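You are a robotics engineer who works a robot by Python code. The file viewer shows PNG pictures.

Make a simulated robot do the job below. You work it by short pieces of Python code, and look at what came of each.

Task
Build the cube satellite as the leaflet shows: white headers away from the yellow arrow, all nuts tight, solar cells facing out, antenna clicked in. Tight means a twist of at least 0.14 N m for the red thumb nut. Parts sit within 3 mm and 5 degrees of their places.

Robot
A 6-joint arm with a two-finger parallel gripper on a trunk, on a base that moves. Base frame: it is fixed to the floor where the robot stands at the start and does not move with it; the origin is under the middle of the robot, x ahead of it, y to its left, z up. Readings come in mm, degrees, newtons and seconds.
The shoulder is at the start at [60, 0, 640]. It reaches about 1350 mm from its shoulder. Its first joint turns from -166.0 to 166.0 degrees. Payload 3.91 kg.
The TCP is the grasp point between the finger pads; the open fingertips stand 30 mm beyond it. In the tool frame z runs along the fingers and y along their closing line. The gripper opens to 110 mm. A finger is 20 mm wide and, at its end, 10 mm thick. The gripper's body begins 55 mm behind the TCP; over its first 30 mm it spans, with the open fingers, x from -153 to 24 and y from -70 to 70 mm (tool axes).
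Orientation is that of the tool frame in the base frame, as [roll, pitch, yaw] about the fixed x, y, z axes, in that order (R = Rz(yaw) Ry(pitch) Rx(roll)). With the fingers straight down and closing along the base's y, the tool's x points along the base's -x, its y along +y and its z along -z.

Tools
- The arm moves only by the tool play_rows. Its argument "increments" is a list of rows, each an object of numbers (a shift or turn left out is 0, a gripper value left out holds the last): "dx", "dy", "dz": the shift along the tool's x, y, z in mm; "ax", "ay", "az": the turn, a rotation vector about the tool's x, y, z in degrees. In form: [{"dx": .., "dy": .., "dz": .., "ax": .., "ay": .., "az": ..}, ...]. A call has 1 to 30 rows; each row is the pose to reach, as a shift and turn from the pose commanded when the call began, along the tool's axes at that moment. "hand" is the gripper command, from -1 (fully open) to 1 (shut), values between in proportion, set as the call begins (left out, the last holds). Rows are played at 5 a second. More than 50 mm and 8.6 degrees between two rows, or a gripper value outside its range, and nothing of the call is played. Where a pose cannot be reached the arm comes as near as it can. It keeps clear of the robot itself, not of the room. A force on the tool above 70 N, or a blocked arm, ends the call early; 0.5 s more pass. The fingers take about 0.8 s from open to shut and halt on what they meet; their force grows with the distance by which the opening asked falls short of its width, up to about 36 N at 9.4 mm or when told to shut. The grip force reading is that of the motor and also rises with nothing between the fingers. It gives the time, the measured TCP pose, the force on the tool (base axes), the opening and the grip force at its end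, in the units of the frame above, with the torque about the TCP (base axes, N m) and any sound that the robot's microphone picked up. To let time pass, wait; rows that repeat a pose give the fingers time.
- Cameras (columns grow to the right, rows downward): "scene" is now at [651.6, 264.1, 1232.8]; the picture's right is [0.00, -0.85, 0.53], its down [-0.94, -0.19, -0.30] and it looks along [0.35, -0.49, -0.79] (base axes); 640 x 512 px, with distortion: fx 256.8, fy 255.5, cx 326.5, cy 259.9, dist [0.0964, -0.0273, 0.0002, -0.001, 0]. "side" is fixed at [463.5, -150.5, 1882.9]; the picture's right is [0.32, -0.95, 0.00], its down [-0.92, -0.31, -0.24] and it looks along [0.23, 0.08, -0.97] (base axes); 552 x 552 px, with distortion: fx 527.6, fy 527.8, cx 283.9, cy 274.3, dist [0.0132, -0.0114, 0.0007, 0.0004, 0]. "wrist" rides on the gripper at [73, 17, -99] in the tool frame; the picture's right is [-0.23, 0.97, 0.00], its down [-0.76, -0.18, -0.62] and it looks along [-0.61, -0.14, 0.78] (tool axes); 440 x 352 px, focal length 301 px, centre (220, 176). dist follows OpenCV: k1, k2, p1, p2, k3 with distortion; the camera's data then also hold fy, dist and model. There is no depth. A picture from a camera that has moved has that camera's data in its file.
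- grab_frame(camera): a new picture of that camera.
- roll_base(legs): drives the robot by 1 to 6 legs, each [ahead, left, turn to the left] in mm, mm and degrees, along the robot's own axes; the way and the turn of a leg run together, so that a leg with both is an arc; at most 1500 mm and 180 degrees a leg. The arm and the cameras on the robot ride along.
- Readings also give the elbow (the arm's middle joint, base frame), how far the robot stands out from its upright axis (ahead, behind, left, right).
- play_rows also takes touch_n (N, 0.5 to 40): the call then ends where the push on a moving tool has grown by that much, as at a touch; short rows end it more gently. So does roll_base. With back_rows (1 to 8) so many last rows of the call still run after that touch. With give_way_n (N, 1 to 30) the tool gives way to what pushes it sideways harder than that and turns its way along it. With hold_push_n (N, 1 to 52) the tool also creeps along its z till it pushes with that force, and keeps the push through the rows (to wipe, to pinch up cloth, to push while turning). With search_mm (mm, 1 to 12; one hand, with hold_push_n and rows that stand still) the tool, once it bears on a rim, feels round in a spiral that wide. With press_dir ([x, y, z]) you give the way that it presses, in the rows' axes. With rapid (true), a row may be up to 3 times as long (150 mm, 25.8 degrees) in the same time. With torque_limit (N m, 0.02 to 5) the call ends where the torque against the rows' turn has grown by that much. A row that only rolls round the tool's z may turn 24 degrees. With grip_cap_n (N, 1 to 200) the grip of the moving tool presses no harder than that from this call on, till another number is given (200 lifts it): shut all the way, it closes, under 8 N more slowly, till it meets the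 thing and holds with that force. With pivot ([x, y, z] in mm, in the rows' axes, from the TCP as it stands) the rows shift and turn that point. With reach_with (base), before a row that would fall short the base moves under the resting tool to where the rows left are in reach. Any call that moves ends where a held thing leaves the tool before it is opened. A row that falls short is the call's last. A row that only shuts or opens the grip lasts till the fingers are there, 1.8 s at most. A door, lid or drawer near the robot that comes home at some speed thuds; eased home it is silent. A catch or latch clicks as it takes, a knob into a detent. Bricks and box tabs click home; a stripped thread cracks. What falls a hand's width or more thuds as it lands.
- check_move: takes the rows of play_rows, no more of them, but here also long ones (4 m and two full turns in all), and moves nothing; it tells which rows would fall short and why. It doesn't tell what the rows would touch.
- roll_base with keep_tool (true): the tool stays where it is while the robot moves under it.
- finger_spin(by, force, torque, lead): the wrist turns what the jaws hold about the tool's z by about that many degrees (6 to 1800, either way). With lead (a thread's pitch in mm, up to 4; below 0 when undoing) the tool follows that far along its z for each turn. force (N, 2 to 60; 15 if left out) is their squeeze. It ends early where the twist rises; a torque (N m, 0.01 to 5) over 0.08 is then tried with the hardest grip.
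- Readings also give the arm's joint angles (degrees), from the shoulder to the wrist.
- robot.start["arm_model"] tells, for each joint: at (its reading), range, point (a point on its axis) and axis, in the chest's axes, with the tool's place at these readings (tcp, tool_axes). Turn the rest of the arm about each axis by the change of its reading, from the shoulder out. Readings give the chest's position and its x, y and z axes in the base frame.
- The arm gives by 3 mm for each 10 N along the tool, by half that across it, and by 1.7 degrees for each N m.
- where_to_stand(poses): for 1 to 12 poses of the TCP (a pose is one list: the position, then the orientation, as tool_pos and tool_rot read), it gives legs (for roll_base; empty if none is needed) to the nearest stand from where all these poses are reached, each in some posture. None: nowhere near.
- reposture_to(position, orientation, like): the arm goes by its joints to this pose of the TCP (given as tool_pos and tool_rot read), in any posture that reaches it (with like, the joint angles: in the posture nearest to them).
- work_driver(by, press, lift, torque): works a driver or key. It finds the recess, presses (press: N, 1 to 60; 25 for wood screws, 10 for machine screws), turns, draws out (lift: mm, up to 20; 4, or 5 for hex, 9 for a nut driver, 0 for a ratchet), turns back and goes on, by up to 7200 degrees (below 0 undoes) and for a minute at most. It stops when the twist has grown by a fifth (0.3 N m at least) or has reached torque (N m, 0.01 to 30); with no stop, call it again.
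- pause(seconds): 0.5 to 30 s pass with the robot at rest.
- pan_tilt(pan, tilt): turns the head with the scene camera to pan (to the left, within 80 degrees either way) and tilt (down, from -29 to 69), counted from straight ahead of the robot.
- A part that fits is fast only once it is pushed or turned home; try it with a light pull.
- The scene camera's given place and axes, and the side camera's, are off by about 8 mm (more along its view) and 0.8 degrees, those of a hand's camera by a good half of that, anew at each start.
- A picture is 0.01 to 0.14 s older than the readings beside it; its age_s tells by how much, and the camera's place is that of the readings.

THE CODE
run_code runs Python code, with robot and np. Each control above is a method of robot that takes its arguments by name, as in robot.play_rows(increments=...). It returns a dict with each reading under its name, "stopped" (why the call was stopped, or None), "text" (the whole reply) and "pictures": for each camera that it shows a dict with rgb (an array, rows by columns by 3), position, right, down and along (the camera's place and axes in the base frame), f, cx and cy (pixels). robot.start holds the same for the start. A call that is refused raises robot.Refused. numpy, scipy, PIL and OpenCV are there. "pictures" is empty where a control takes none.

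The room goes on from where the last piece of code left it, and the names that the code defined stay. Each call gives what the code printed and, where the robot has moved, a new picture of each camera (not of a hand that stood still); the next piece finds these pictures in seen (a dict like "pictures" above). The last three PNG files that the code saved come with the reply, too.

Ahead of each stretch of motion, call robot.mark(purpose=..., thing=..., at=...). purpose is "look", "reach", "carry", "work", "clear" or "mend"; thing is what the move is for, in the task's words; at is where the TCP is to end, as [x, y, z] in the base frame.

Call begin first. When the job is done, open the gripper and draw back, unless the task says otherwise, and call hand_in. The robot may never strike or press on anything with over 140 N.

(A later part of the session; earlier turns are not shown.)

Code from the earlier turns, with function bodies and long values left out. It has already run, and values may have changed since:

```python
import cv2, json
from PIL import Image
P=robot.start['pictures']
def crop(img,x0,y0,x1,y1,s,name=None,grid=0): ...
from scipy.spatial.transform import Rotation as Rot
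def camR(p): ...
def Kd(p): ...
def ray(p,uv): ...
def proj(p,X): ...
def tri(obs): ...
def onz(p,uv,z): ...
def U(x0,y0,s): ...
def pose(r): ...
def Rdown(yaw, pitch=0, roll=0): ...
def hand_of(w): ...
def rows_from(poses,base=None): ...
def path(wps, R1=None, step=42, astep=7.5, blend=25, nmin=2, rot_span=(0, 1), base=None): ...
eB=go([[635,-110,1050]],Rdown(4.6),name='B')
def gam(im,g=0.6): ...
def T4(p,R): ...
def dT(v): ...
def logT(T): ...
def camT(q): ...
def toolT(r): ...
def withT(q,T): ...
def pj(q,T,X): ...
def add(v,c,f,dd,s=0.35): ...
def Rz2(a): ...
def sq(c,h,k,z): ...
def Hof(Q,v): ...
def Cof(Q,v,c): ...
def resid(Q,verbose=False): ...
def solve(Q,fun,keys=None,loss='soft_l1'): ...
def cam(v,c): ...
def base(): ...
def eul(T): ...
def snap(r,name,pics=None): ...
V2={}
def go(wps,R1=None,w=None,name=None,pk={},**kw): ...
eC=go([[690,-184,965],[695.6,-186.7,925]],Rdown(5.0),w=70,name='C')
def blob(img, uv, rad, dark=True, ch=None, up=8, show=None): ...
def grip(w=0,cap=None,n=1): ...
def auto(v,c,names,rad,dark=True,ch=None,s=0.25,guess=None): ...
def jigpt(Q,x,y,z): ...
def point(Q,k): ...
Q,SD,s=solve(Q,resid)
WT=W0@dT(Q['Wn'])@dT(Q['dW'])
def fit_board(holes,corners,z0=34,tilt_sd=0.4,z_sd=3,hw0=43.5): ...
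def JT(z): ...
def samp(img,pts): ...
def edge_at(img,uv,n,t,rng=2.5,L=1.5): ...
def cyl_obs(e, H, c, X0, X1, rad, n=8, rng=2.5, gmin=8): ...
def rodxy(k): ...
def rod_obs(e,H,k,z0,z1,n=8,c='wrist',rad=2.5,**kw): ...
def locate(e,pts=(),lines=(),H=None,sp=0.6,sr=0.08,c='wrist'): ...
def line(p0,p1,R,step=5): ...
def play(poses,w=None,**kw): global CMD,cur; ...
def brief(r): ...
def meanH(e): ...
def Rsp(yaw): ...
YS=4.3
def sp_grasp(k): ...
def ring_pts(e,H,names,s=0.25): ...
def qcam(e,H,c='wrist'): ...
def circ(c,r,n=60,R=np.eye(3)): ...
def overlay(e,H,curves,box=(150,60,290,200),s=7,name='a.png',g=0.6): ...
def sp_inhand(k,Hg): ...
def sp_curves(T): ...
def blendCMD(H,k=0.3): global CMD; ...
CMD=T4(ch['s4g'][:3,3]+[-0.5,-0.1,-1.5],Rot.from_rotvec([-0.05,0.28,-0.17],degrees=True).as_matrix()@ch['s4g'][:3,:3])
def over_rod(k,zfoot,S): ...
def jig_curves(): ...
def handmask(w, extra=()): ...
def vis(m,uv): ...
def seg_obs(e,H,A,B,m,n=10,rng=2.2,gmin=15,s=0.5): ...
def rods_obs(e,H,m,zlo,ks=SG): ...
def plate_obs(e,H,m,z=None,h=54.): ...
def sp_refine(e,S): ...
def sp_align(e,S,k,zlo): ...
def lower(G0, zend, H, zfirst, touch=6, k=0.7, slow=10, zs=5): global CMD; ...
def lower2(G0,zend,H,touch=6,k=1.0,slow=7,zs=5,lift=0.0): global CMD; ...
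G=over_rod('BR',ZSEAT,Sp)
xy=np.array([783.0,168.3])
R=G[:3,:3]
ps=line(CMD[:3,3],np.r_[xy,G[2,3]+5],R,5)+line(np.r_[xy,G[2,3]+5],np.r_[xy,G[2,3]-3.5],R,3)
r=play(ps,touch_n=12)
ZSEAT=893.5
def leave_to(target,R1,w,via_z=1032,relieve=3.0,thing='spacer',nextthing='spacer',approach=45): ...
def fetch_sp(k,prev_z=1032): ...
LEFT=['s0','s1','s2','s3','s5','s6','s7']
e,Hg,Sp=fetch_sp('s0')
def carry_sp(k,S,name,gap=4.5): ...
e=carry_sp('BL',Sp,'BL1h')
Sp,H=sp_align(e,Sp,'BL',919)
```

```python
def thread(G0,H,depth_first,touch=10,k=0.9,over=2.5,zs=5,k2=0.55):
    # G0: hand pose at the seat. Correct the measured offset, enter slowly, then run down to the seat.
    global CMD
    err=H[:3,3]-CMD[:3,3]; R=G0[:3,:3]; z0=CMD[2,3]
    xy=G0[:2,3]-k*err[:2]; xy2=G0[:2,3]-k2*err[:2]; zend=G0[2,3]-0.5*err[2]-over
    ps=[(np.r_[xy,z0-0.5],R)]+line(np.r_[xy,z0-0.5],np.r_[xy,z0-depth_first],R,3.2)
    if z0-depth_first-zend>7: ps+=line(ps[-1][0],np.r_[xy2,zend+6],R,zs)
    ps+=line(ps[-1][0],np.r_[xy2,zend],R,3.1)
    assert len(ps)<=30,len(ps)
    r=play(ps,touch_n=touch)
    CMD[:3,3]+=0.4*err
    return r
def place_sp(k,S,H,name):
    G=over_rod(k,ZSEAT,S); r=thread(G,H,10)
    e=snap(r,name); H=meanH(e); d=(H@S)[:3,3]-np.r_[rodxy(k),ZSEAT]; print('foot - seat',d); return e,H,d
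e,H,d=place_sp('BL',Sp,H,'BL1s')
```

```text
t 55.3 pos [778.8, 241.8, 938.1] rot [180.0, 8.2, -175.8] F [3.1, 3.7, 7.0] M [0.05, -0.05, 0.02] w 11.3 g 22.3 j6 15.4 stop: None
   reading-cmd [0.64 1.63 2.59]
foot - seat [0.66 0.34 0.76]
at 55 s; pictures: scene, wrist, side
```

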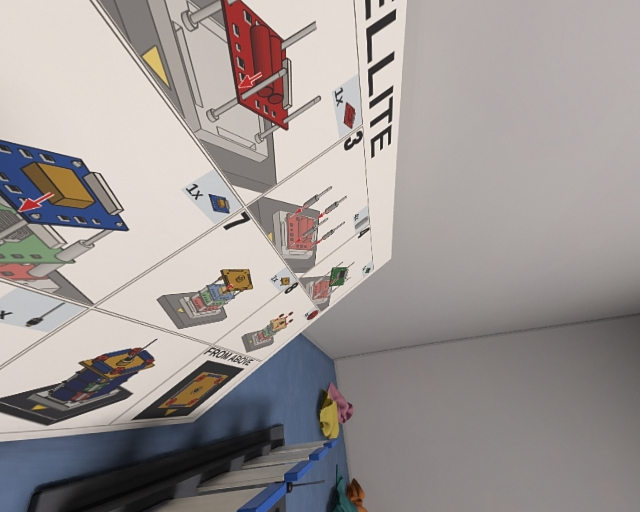

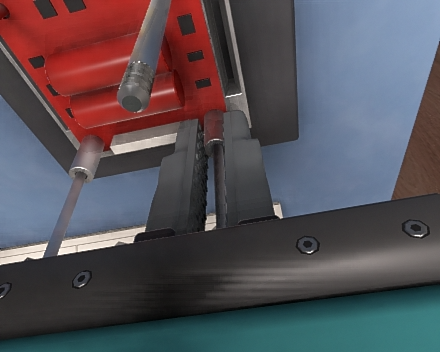

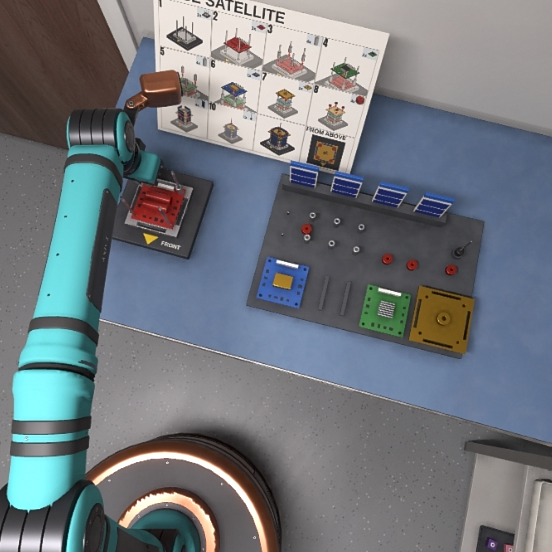

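```python
ZSEAT=894.0
def leave_to(target,R1,w,via_z=1032,relieve=2.5,thing='spacer',approach=45):
    p0,R0=base(); t=np.array(target,float)
    b=(p0+[0,0,relieve],R0)
    return [b]+path([np.r_[p0[:2],via_z+14],[t[0]*0.7+p0[0]*0.3,min(105,t[1]+110),via_z],t+[0,0,approach],t],R1,base=b,blend=25,rot_span=(0.35,0.85))
def fetch_sp(k,prev_z=1032,w=26):
    g=sp_grasp(k); ps=leave_to(g,Rsp(YS),w,prev_z)
    robot.mark(purpose='reach',thing='spacer',at=g.tolist())
    r=play(ps,w=w)
    if r['stopped']: raise RuntimeError('stopped')
    r=grip(0,cap=25); e=snap(r,k+'g'); LEFT.remove(k)
    if not 9.5<r['width']<12.5: raise RuntimeError('bad grip')
    Hg=meanH(e); Hg=locate(e,ring_pts(e,Hg,[j for j in LEFT if vis(handmask(11),pj(P['wrist'],Hg@WT,point(Q,j)))]))
    blendCMD(Hg,0.3); S=sp_inhand(k,Hg); S[0,3]-=0.6
    return e,Hg,S
e,Hg,Sp=fetch_sp('s5'); print(Sp[:3,3])
e=carry_sp('FL',Sp,'FL1h')
Sp,H=sp_align(e,Sp,'FL',919)
_=overlay(e,H,sp_curves(H@Sp)+jig_curves(),(50,20,350,220),4.5,g=0.8)
```

```text
t 59.7 pos [780.8, -99.0, 902.0] rot [180.0, 8.2, -175.8] F [0.3, -0.7, 0.5] M [0.0, -0.01, 0.0] w 26.0 g 0.0 j6 -13.4 stop: None
   reading-cmd [-0.54 -0.82 -1.  ]
t 60.7 pos [782.9, -98.7, 902.5] rot [179.7, 8.0, -175.7] F [-0.3, 1.4, 0.3] M [0.03, 0.09, 0.0] w 10.9 g 23.0 j6 -13.4 stop: None
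    ['mean force: [-0.33, 0.06, 0.11]']
   reading-cmd [ 1.56 -0.52 -0.5 ]
s3 [ 82.44 231.  ] (array([ 1.83, -3.61]), array([ 2.72, 13.29]), np.float64(0.8))
s6 [119.13 163.02] (array([-1.03, -1.29]), array([13.72, 21.92]), np.float64(0.59))
s7 [ 31.33 182.35] (array([ 1.57, -5.03]), array([19.79, 25.43]), np.float64(0.09))
Traceback (most recent call last):
  File "code37", line 17, in <module>
    e,Hg,Sp=fetch_sp('s5'); print(Sp[:3,3])
            ~~~~~~~~^^^^^^
  File "code37", line 14, in fetch_sp
    Hg=meanH(e); Hg=locate(e,ring_pts(e,Hg,[j for j in LEFT if vis(handmask(11),pj(P['wrist'],Hg@WT,point(Q,j)))]))
                    ~~~~~~^^^^^^^^^^^^^^^^^^^^^^^^^^^^^^^^^^^^^^^^^^^^^^^^^^^^^^^^^^^^^^^^^^^^^^^^^^^^^^^^^^^^^^^^^
  File "code21", line 45, in locate
    print('locate: corr',s.x,'sd',np.sqrt(np.diag(inv(s.jac.T@s.jac))),'maxres',np.abs(s.fun[6:]).max().round(1)); print('  H',H[:3,3],eul(H),'H-cmd',H[:3,3]-e['cmd'][:3,3])
                                                                                ~~~~~~~~~~~~~~~~~~~~~^^
ValueError: zero-size array to reduction operation maximum which has no identity
at 61 s; pictures: scene, wrist, side
```

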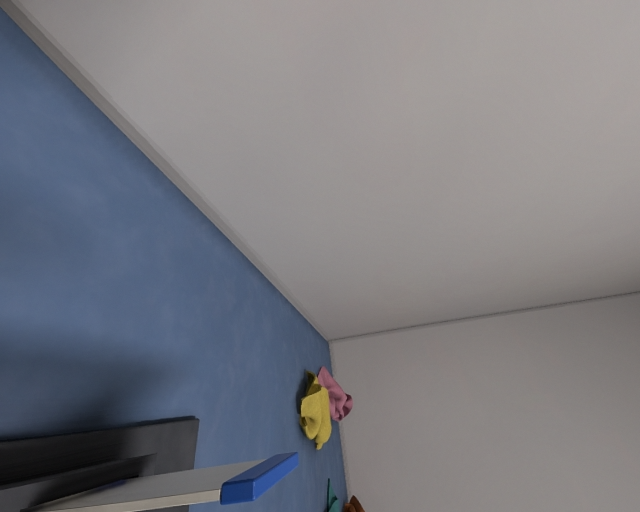

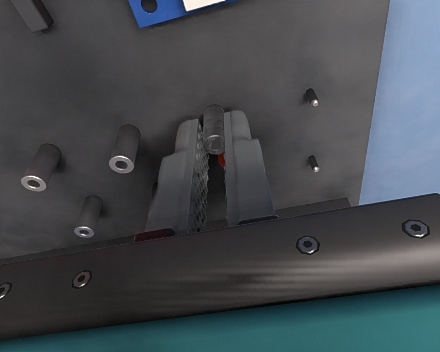

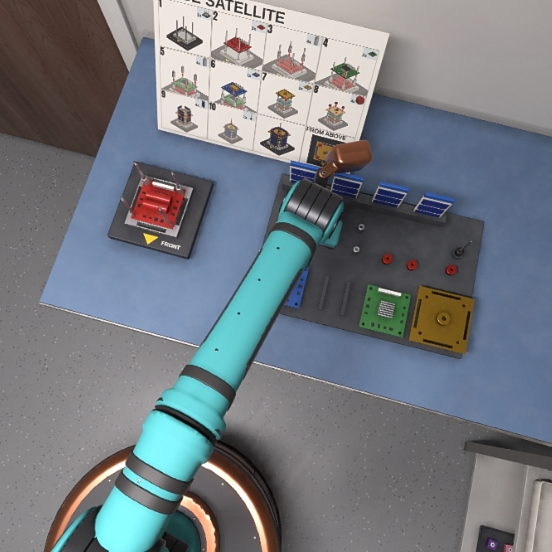

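```python
def ring_pts(e,H,names,s=0.3):
    q=e['pics']['wrist'];out=[];T=H@WT
    for k in names:
        X=point(Q,k); g=pj(q,T,X); d=np.linalg.norm(X-T[:3,3]); 
        # fit the bore's edge
        c_=g.copy()
        for it in range(3):
            A=[];b=[]
            for th in np.linspace(0,2*np.pi,24,endpoint=False):
                v=np.array([np.cos(th),np.sin(th),0]); uv=pj(q,T,X+3.1*v)-g+c_; t=pj(q,T,X+3.1*v+0.1*np.array([-v[1],v[0],0]))-pj(q,T,X+3.1*v); t/=np.linalg.norm(t); nn=np.array([-t[1],t[0]])
                if nn@(uv-c_)<0: nn=-nn
                o=edge_at(q['rgb'],uv,nn,t,1.8,0.5)
                if o is not None and o[1]>10: A.append(np.r_[nn,1]);b.append(o[0])
            if len(A)<14: c_=None;break
            x=np.linalg.lstsq(np.array(A),np.array(b),rcond=None)[0]; c_=c_+x[:2]
        print(' ',k,None if c_ is None else (c_-g,len(A),round(x[2],2)))
        if c_ is not None: out.append((X,c_,s))
    return out
_locate=locate
def locate(e,pts=(),lines=(),**kw):
    if len(pts)+len(lines)==0: print('locate: readings only'); return meanH(e)
    return _locate(e,pts,lines,**kw)
e=V2['s5g']; Hg=meanH(e); Hg=locate(e,ring_pts(e,Hg,['s3','s6','s7']))
blendCMD(Hg,0.3); Sp=sp_inhand('s5',Hg); Sp[0,3]-=0.4; print(Sp[:3,3])
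e=carry_sp('FL',Sp,'FL1h')
Sp,H=sp_align(e,Sp,'FL',919)
_=overlay(e,H,sp_curves(H@Sp)+jig_curves(),(50,20,350,220),4.5,g=0.8)
```

```text
s3 (array([1.3 , 0.13]), 24, np.float64(-0.05))
  s6 None
  s7 (array([1.91, 0.93]), 24, np.float64(-0.34))
locate: corr [ 0.8  -0.34 -0.28  0.01 -0.01  0.02] sd [0.34 0.39 0.42 0.08 0.08 0.08] maxres 0.8
  H [781.42 -99.12 903.18] [ 179.69    7.97 -175.74] H-cmd [ 0.07 -0.94  0.18]
pad contact in tool [ 0.02  0.81 25.38]
[ 2.43 -0.11 45.44]
t 64.5 pos [708.6, 235.0, 1037.5] rot [179.8, 8.1, -175.7] F [0.0, -0.1, -1.0] M [0.03, -0.03, -0.01] w 10.9 g 23.1 j6 16.6 stop: None
   reading-cmd [ 0.68 -1.23 -1.74]
 bore (array([-0.16,  0.72]), array([ 9.15, 13.04]), np.float64(1.01))
 in-hand shift [-0.42 -0.18  0.06]
 rod FL 4 [0.5 0.6 0.4 0.6]
 rod FR 9 [-0.1  0.1  0.1  0.1  0.   0.1 -0.2 -0.1  0.2]
 tip FR [-0.1 35.9]
locate: corr [ 0.22  0.33 -0.45 -0.    0.01  0.01] sd [0.22 0.17 0.43 0.08 0.08 0.08] maxres 0.7
  H [ 707.57  234.68 1037.85] [ 179.79    8.02 -175.75] H-cmd [-0.34 -1.54 -1.38]
 rod FL 5 [ 0.1 -0.  -0.2 -0.1  0.2]
 rod FR 8 [-0.1 -0.   0.   0.   0.  -0.3 -0.2  0.2]
 tip FR [-0.2 36.2]
locate: corr [ 0.18  0.28 -0.39  0.    0.01  0.01] sd [0.22 0.17 0.41 0.08 0.08 0.08] maxres 0.7
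  H [ 707.62  234.63 1037.8 ] [ 179.79    8.02 -175.75] H-cmd [-0.3  -1.59 -1.44]
foot - rod tip [ 0.18 -1.82  3.47]
at 65 s; pictures: scene, wrist, side, a.png
```

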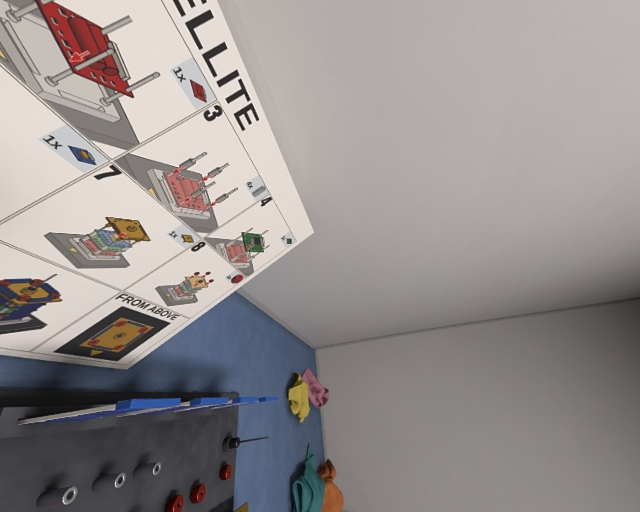

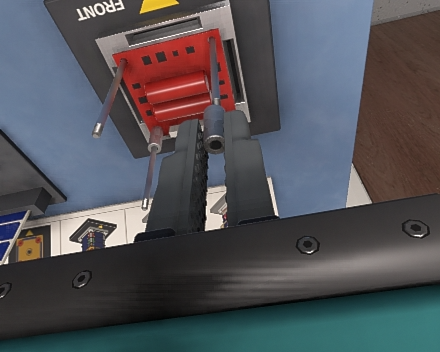

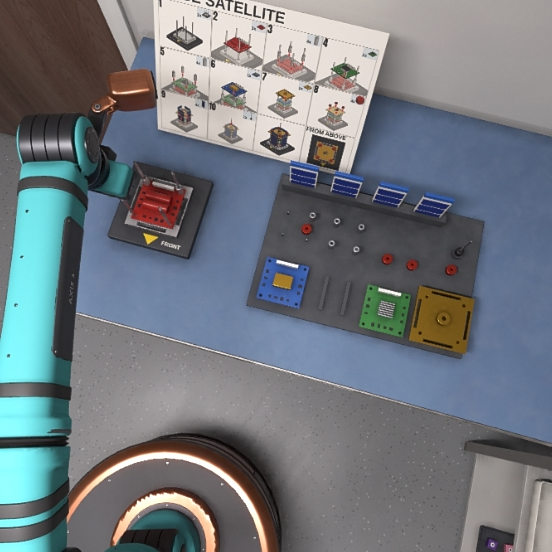

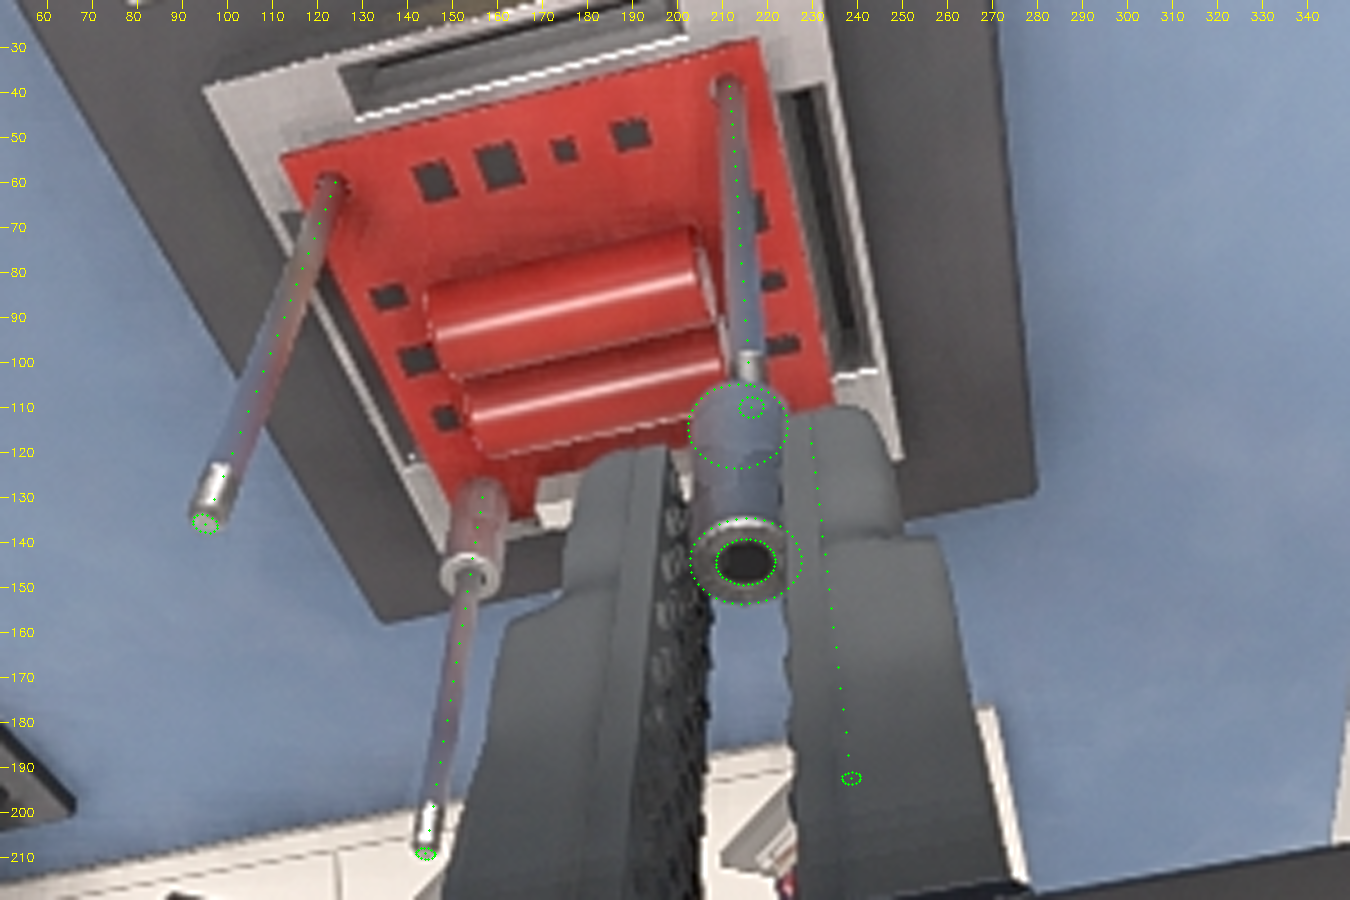

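```python
def thread(G0,H,depth_first,touch=10,k=0.85,over=2.2,zs=5,k2=0.35):
    global CMD
    err=H[:3,3]-CMD[:3,3]; R=G0[:3,:3]; z0=CMD[2,3]
    xy=G0[:2,3]-k*err[:2]; xy2=G0[:2,3]-k2*err[:2]; zend=G0[2,3]-0.5*err[2]-over
    ps=[(np.r_[xy,z0-0.5],R)]+line(np.r_[xy,z0-0.5],np.r_[xy,z0-depth_first],R,3.2)
    if z0-depth_first-zend>7: ps+=line(ps[-1][0],np.r_[xy2,zend+6],R,zs)
    ps+=line(ps[-1][0],np.r_[xy2,zend],R,3.1)
    assert len(ps)<=30,len(ps)
    r=play(ps,touch_n=touch)
    CMD[:3,3]+=0.25*err
    return r
e,H,d=place_sp('FL',Sp,H,'FL1s')
```

```text
t 66.5 pos [706.9, 236.6, 1024.5] rot [179.8, 8.4, -175.7] F [0.8, -0.7, 0.0] M [0.01, -0.02, -0.02] w 10.9 g 22.4 j6 16.9 stop: stopped in row 7: the force on the tool changed by as much as was asked; the commanded pose now lies on the row's line, as far along as the tool got
   CMD on line [ 707.73  237.68 1024.49]
foot - seat [-0.25  0.09 86.17]
at 66 s; pictures: scene, wrist, side
```

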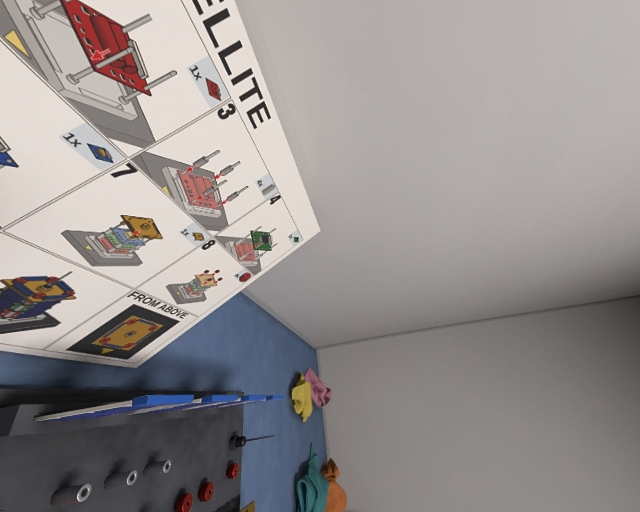

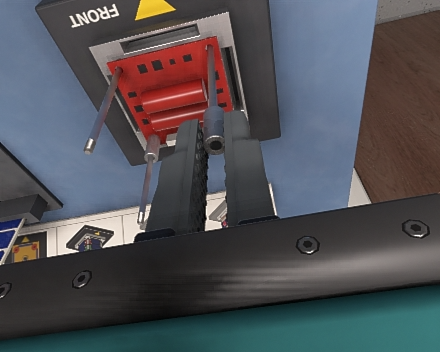

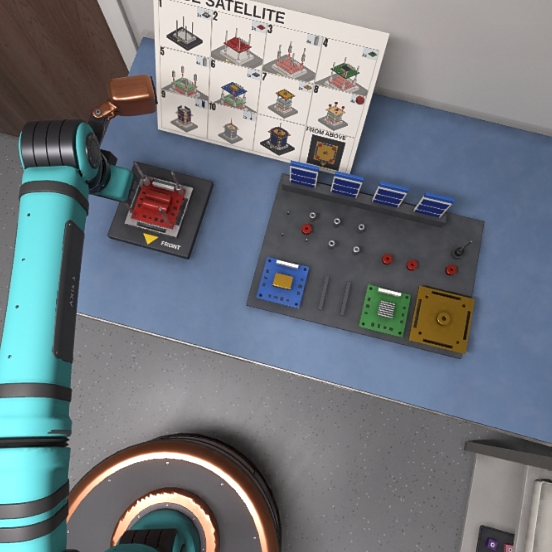

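```python
Sp2,H=sp_align(e,Sp,'FL',919)
a_=overlay(e,H,sp_curves(H@Sp)+jig_curves(),(180,70,250,165),9,None,g=0.8)
b_=crop(e['pics']['wrist']['rgb'],180,70,250,165,9)
Image.fromarray(np.hstack([a_,b_])).save('a.png')
```

```text
bore (array([0.12, 0.42]), array([ 9.37, 13.33]), np.float64(1.0))
 in-hand shift [-0.27 -0.    0.04]
 rod FL 3 [0.1 0.2 0.4]
 rod FR 8 [-0.5 -0.5 -0.6 -0.6 -0.7 -0.5 -0.6 -0.6]
locate: corr [ 0.65  0.22 -0.08 -0.    0.01  0.02] sd [0.27 0.2  0.6  0.08 0.08 0.08] maxres 0.7
  H [ 706.23  236.73 1025.46] [ 179.85    8.38 -175.75] H-cmd [-1.43 -0.55  1.33]
 rod FL 4 [-0.   0.   0.1  0. ]
 rod FR 9 [ 0.   0.1  0.1  0.1 -0.  -0.1  0.  -0.   0. ]
 tip FR [-0.2 25.5]
locate: corr [ 0.58  0.18 -0.15 -0.01  0.01  0.02] sd [0.22 0.18 0.37 0.08 0.08 0.08] maxres 0.4
  H [ 706.29  236.7  1025.54] [ 179.85    8.39 -175.75] H-cmd [-1.37 -0.58  1.41]
foot - rod tip [-0.59  0.25 -8.76]
at 66 s; pictures: a.png
```

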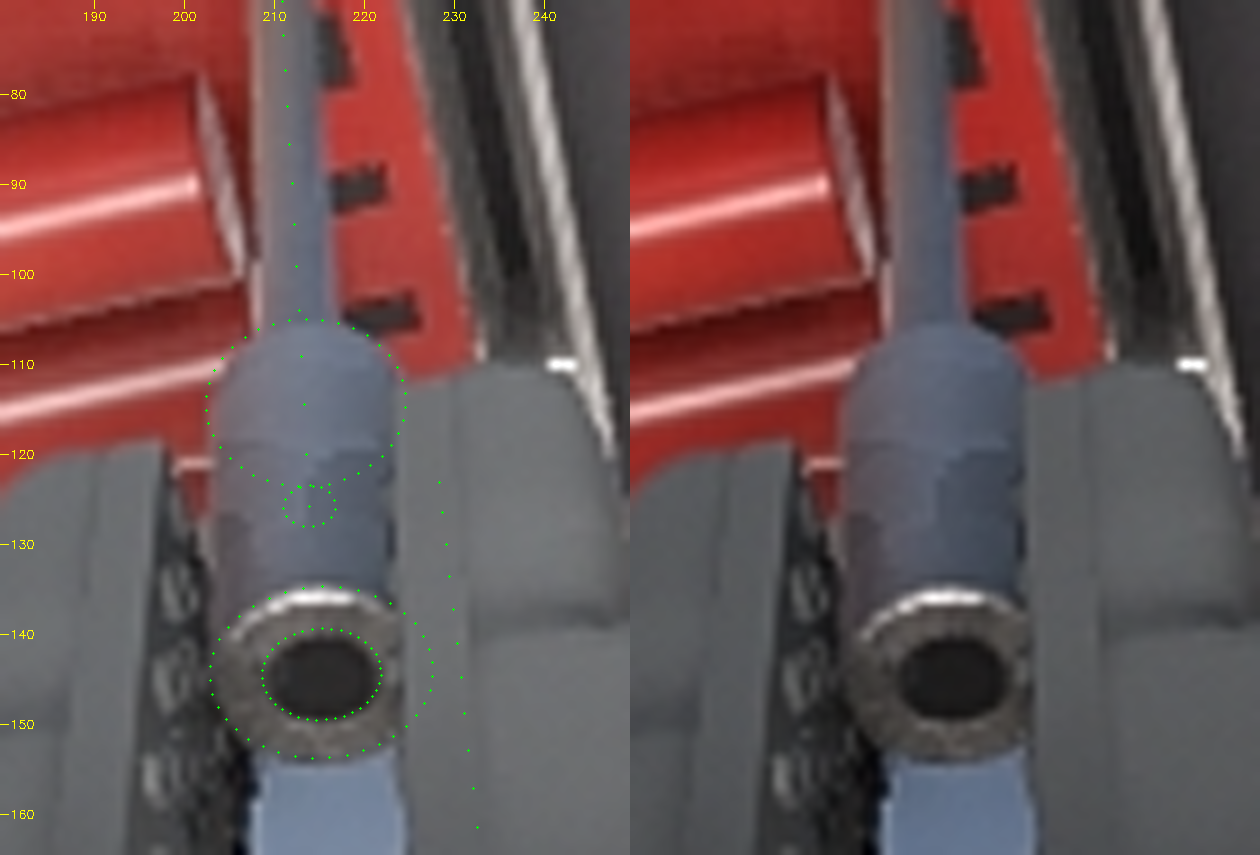

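```python
Sp=Sp2
def run_down(G0,H,k=0.5,touch=12,over=2.2):
    err=H[:3,3]-CMD[:3,3]; xy=G0[:2,3]-k*err[:2]; R=G0[:3,:3]; zend=G0[2,3]-over
    p1=np.r_[xy,CMD[2,3]-3]; ps=[(p1,R)]
    if p1[2]>zend+7: ps+=line(p1,np.r_[xy,zend+6],R,5)
    ps+=line(ps[-1][0],np.r_[xy,zend],R,3.1)
    return play(ps,touch_n=touch)
r=run_down(over_rod('FL',ZSEAT,Sp),H)
e=snap(r,'FL1s'); H=meanH(e); print((H@Sp)[:3,3]-np.r_[rodxy('FL'),ZSEAT])
```

```text
t 70.8 pos [707.0, 236.7, 939.2] rot [179.8, 8.5, -175.7] F [4.5, 0.7, 1.9] M [0.03, -0.05, 0.0] w 10.9 g 23.0 j6 17.3 stop: None
   reading-cmd [-0.89  0.05  2.06]
[-0.05 -0.17 -0.04]
at 71 s; pictures: scene, wrist, side
```

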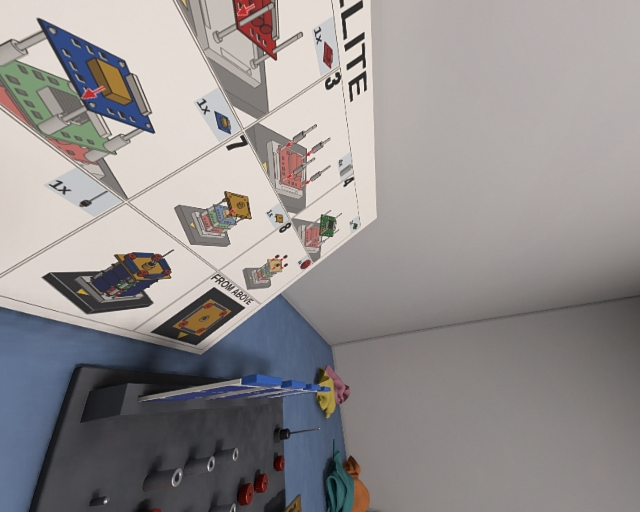

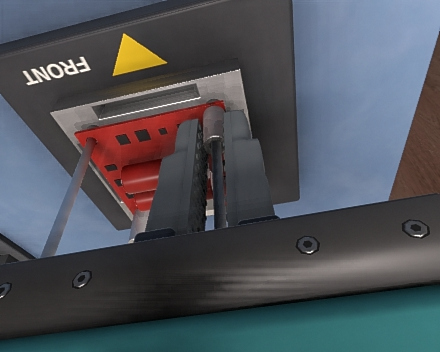

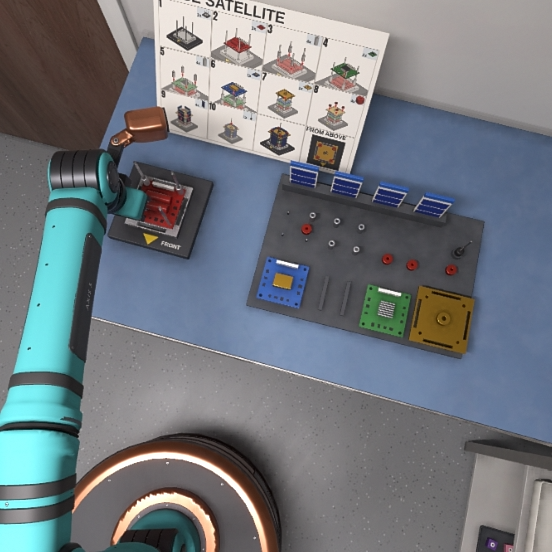

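```python
e,Hg,Sp=fetch_sp('s1'); print(Sp[:3,3])
e=carry_sp('FR',Sp,'FR1h')
Sp,H=sp_align(e,Sp,'FR',919)
_=overlay(e,H,sp_curves(H@Sp)+jig_curves(),(100,0,400,200),4.5,g=0.8)
```

```text
t 75.4 pos [828.7, -95.2, 906.1] rot [-180.0, 8.0, -175.7] F [0.8, -0.1, -0.1] M [0.0, 0.0, 0.02] w 25.9 g 0.0 j6 -12.3 stop: None
   reading-cmd [-0.48 -1.04  3.1 ]
t 76.6 pos [828.9, -94.7, 905.7] rot [-180.0, 8.0, -175.7] F [-0.4, 0.3, 1.5] M [0.03, 0.02, -0.01] w 10.8 g 22.9 j6 -12.2 stop: None
    ['mean force: [-0.07, -0.29, 0.2]']
   reading-cmd [-0.28 -0.54  2.7 ]
  s2 (array([-0.14,  0.42]), 24, np.float64(-0.33))
  s3 (array([-0.24,  0.1 ]), 24, np.float64(-0.35))
  s6 (array([0.2, 0.7]), 24, np.float64(-0.27))
locate: corr [ 0.27  0.18 -0.05 -0.    0.   -0.04] sd [0.16 0.22 0.33 0.08 0.08 0.08] maxres 0.7
  H [829.06 -94.64 906.14] [-179.99    7.98 -175.67] H-cmd [-0.13 -0.49  3.15]
pad contact in tool [ 0.27  0.48 28.34]
[ 2.48  0.   48.39]
t 80.1 pos [713.1, 165.0, 1044.3] rot [-179.9, 7.9, -175.7] F [0.3, -1.2, 1.2] M [0.01, 0.0, 0.04] w 10.8 g 22.9 j6 10.6 stop: None
   reading-cmd [0.88 0.52 2.13]
 bore (array([-0.35, -0.79]), array([ 9.16, 12.36]), np.float64(1.02))
 in-hand shift [ 0.52 -0.05 -0.07]
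 rod FL 8 [1.2 1.5 1.3 1.7 1.8 1.4 1.4 1.4]
 tip FL [ 0.8 72.6]
 rod FR 7 [0.4 1.2 0.8 0.6 0.6 0.5 1. ]
 rod BL 8 [0.9 1.2 0.6 1.  1.  1.  1.  1. ]
locate: corr [ 0.54  0.56  0.22 -0.02  0.01 -0.01] sd [0.2  0.14 0.41 0.07 0.08 0.06] maxres 1.5
  H [ 712.76  165.52 1043.43] [-179.94    7.9  -175.66] H-cmd [0.54 1.04 1.26]
 rod FL 8 [-0.8 -0.7 -0.1  0.4  0.5 -0.1 -0.1 -0.1]
 tip FL [ 0.3 83.7]
 rod FR 5 [ 0.5  0.1 -0.1 -0.1 -0.3]
 rod BL 9 [ 0.  -0.   0.3 -0.3  0.  -0.   0.1 -0.  -0.1]
 tip BL [ 0.5 24.9]
locate: corr [ 0.51  0.55  0.45 -0.01  0.   -0.03] sd [0.2  0.14 0.35 0.07 0.08 0.06] maxres 2.1
  H [ 712.82  165.52 1043.2 ] [-179.93    7.91 -175.64] H-cmd [0.6  1.03 1.03]
foot - rod tip [0.02 0.89 5.93]
at 80 s; pictures: scene, wrist, side, a.png
```

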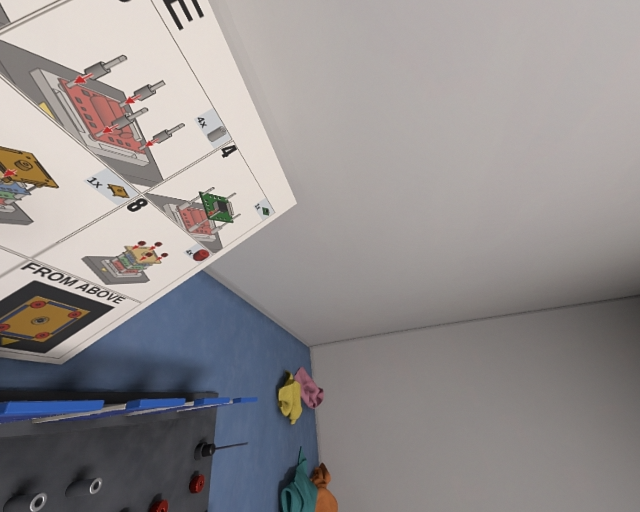

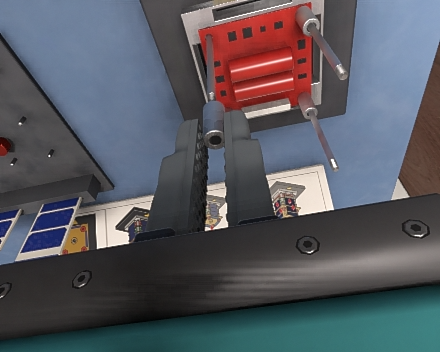

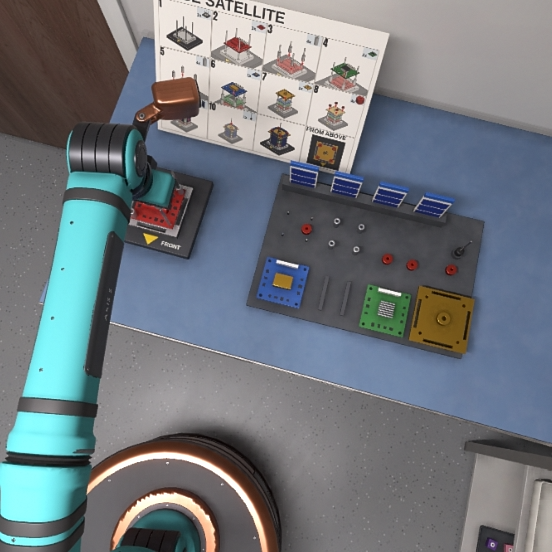

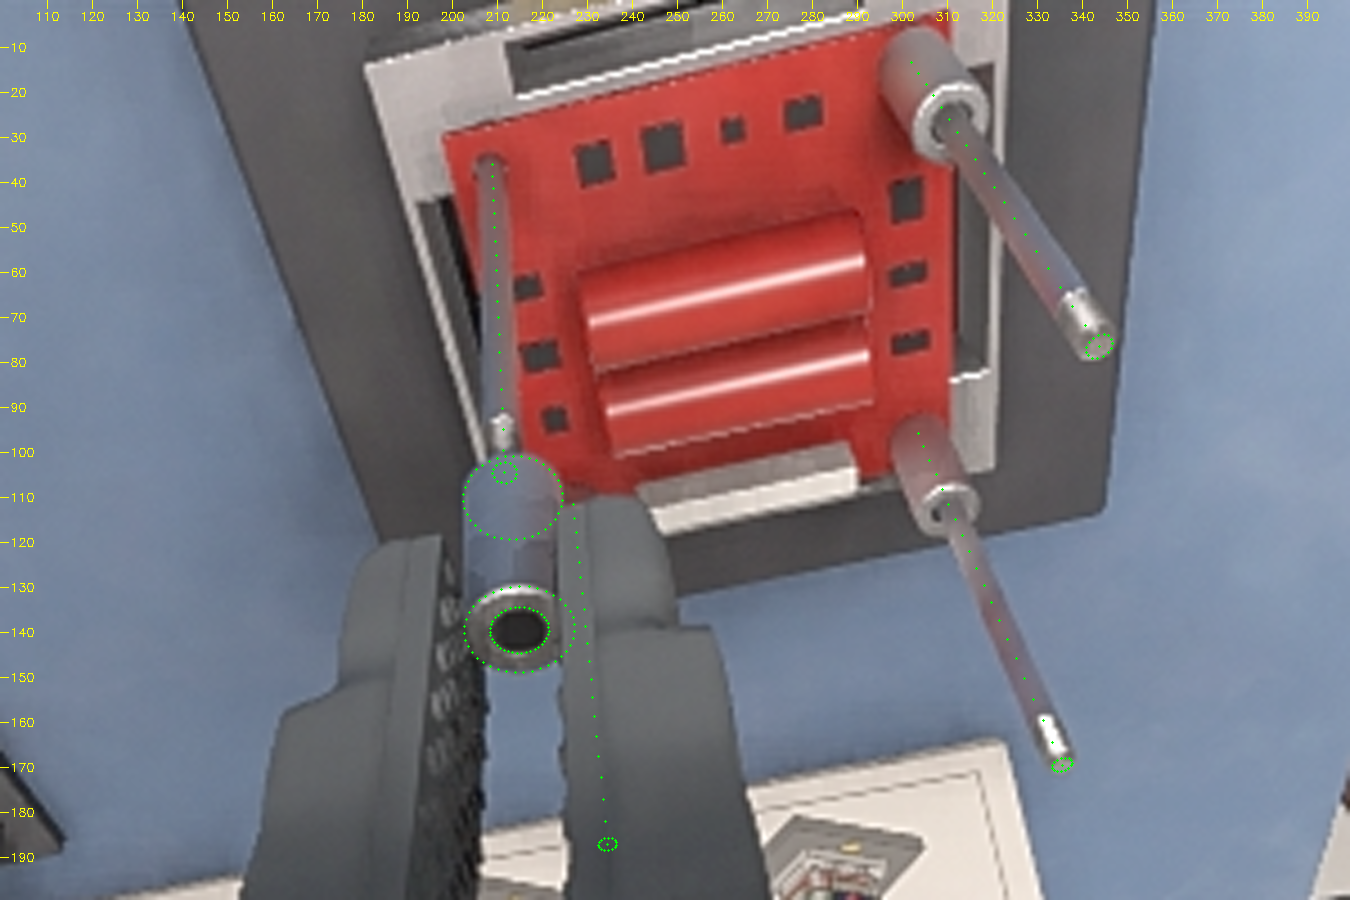

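```python
def blendCMD(H,k=0.3,kz=0.6):
    global CMD
    d=H[:3,3]-CMD[:3,3]; rv=Rot.from_matrix(H[:3,:3]@CMD[:3,:3].T).as_rotvec()
    CMD=T4(CMD[:3,3]+np.r_[k,k,kz]*d,Rot.from_rotvec(k*rv).as_matrix()@CMD[:3,:3])
CMD[2,3]+=0.8
G=over_rod('FR',ZSEAT,Sp); r=thread(G,H,12,touch=12)
e=snap(r,'FR1s'); H=meanH(e); print((H@Sp)[:3,3]-np.r_[rodxy('FR'),ZSEAT])
```

```text
t 85.4 pos [712.9, 163.4, 941.9] rot [-180.0, 7.9, -175.7] F [0.7, 1.9, 3.5] M [0.09, 0.0, 0.0] w 10.8 g 23.1 j6 10.7 stop: None
   reading-cmd [ 0.37 -0.81  1.95]
[ 0.21 -0.92  0.19]
at 85 s; pictures: scene, wrist, side
```

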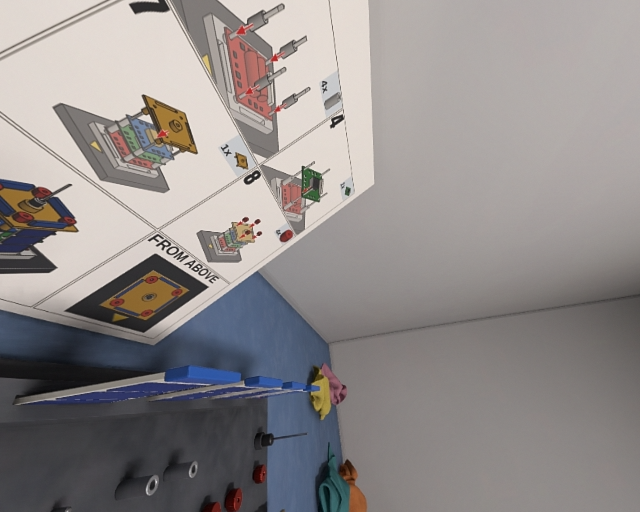

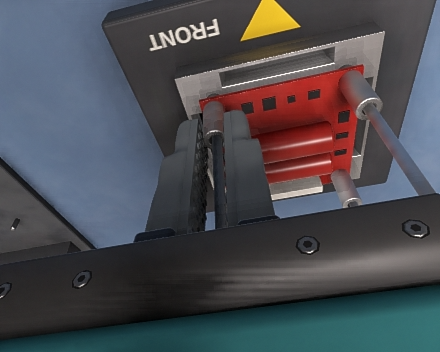

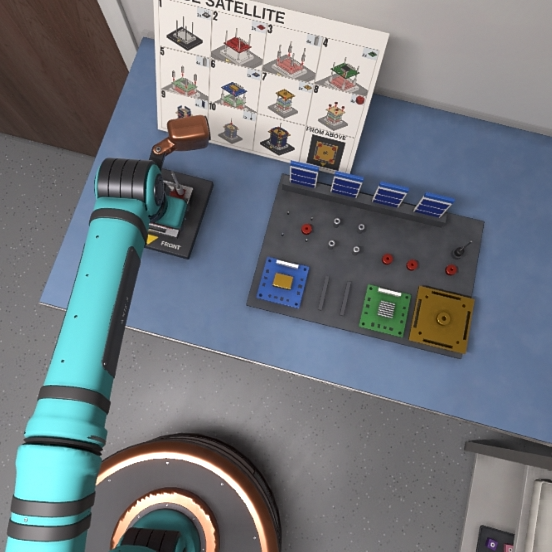

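```python
wC,wD=cam('C','wrist'),cam('D','wrist');wB=cam('B','wrist');sd=cam('0','side')
print(Q['gr'],Q['bl'],Q['tp'])
Image.fromarray(np.hstack([crop(eC['pics']['wrist']['rgb'],0,100,100,190,6,None,10),crop(eB['pics']['wrist']['rgb'],25,110,100,177,8,None,10)[:536].repeat(1,0) if False else cv2.resize(crop(eB['pics']['wrist']['rgb'],25,110,100,177,8,None,10),(600,540))])).save('a.png')
u3=U(0,0,3)
def loc(X,c): return np.r_[Rz2(-c[2])@(X[:2]-c[:2]),X[2]-Q['zb'][0]]
for nm,a_,b_ in(('top FL',(146,373),(198,372)),('top FR',(8,405),(118,394)),('top BL',(224,491),(229,442)),('top BR',(99,521),(161,459))):
    X,er=tri([(wC,u3(*a_)),(wB,u3(*b_))]); print(nm,loc(X,Q['gr']),er)
print('base FL',loc(onz(wC,u3(176,340),Q['zb'][0]),Q['gr']),'base BL',loc(onz(wC,u3(247,464),Q['zb'][0]),Q['gr']))
```

```text
[ 698.44 -287.81    4.93] [686.32 -81.49   4.98] [ 713.21 -392.8     5.02]
top FL [-32.74  49.25  61.07] [1.0, 1.0]
top FR [-16.95  -6.44  22.04] [0.1, 0.1]
top BL [12.99 14.02 14.02] [0.2, 0.2]
top BR [ 12.15 -11.27  17.  ] [0.0, 0.0]
base FL [-13.34  13.5    0.  ] base BL [15.8  12.25  0.  ]
at 85 s; pictures: a.png
```

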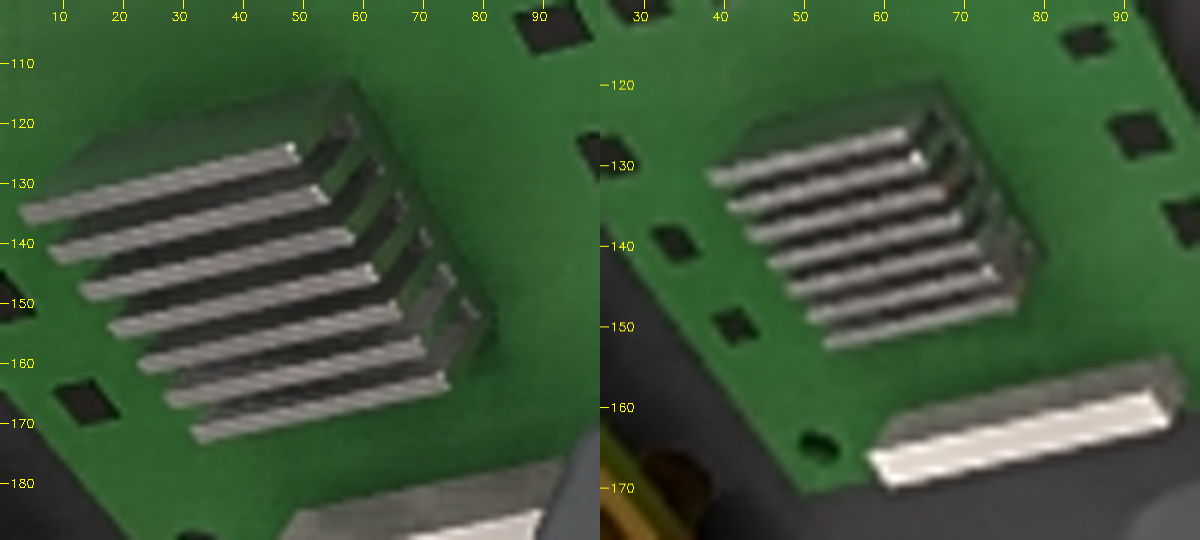

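```python
g=np.r_[Q['gr'][:2],Q['zb'][0]+34.8]
ps=leave_to(g,Rdown(Q['gr'][2]),44)
robot.mark(purpose='reach',thing='green board',at=g.tolist())
r=play(ps,w=44)
r=grip(0,cap=30); e=snap(r,'grg'); Hg=meanH(e); print(Hg[:3,3],eul(Hg))
crop(e['pics']['wrist']['rgb'],80,0,340,220,5,'a.png',10)
```

```text
t 90.4 pos [698.9, -288.0, 904.7] rot [-179.9, 0.3, -175.2] F [-0.7, 0.1, -0.1] M [-0.01, 0.01, 0.0] w 44.0 g 0.1 j6 -29.2 stop: None
   reading-cmd [ 0.46 -0.19  2.56]
t 91.4 pos [698.7, -287.8, 904.3] rot [-180.0, 0.2, -175.2] F [0.6, -0.7, 0.2] M [-0.04, -0.07, 0.01] w 27.2 g 27.9 j6 -29.2 stop: None
    ['mean force: [-0.02, -0.06, -0.27]']
   reading-cmd [0.26 0.01 2.16]
[ 698.53 -288.07  903.92] [-179.98    0.21 -175.12]
at 91 s; pictures: scene, wrist, side, a.png
```

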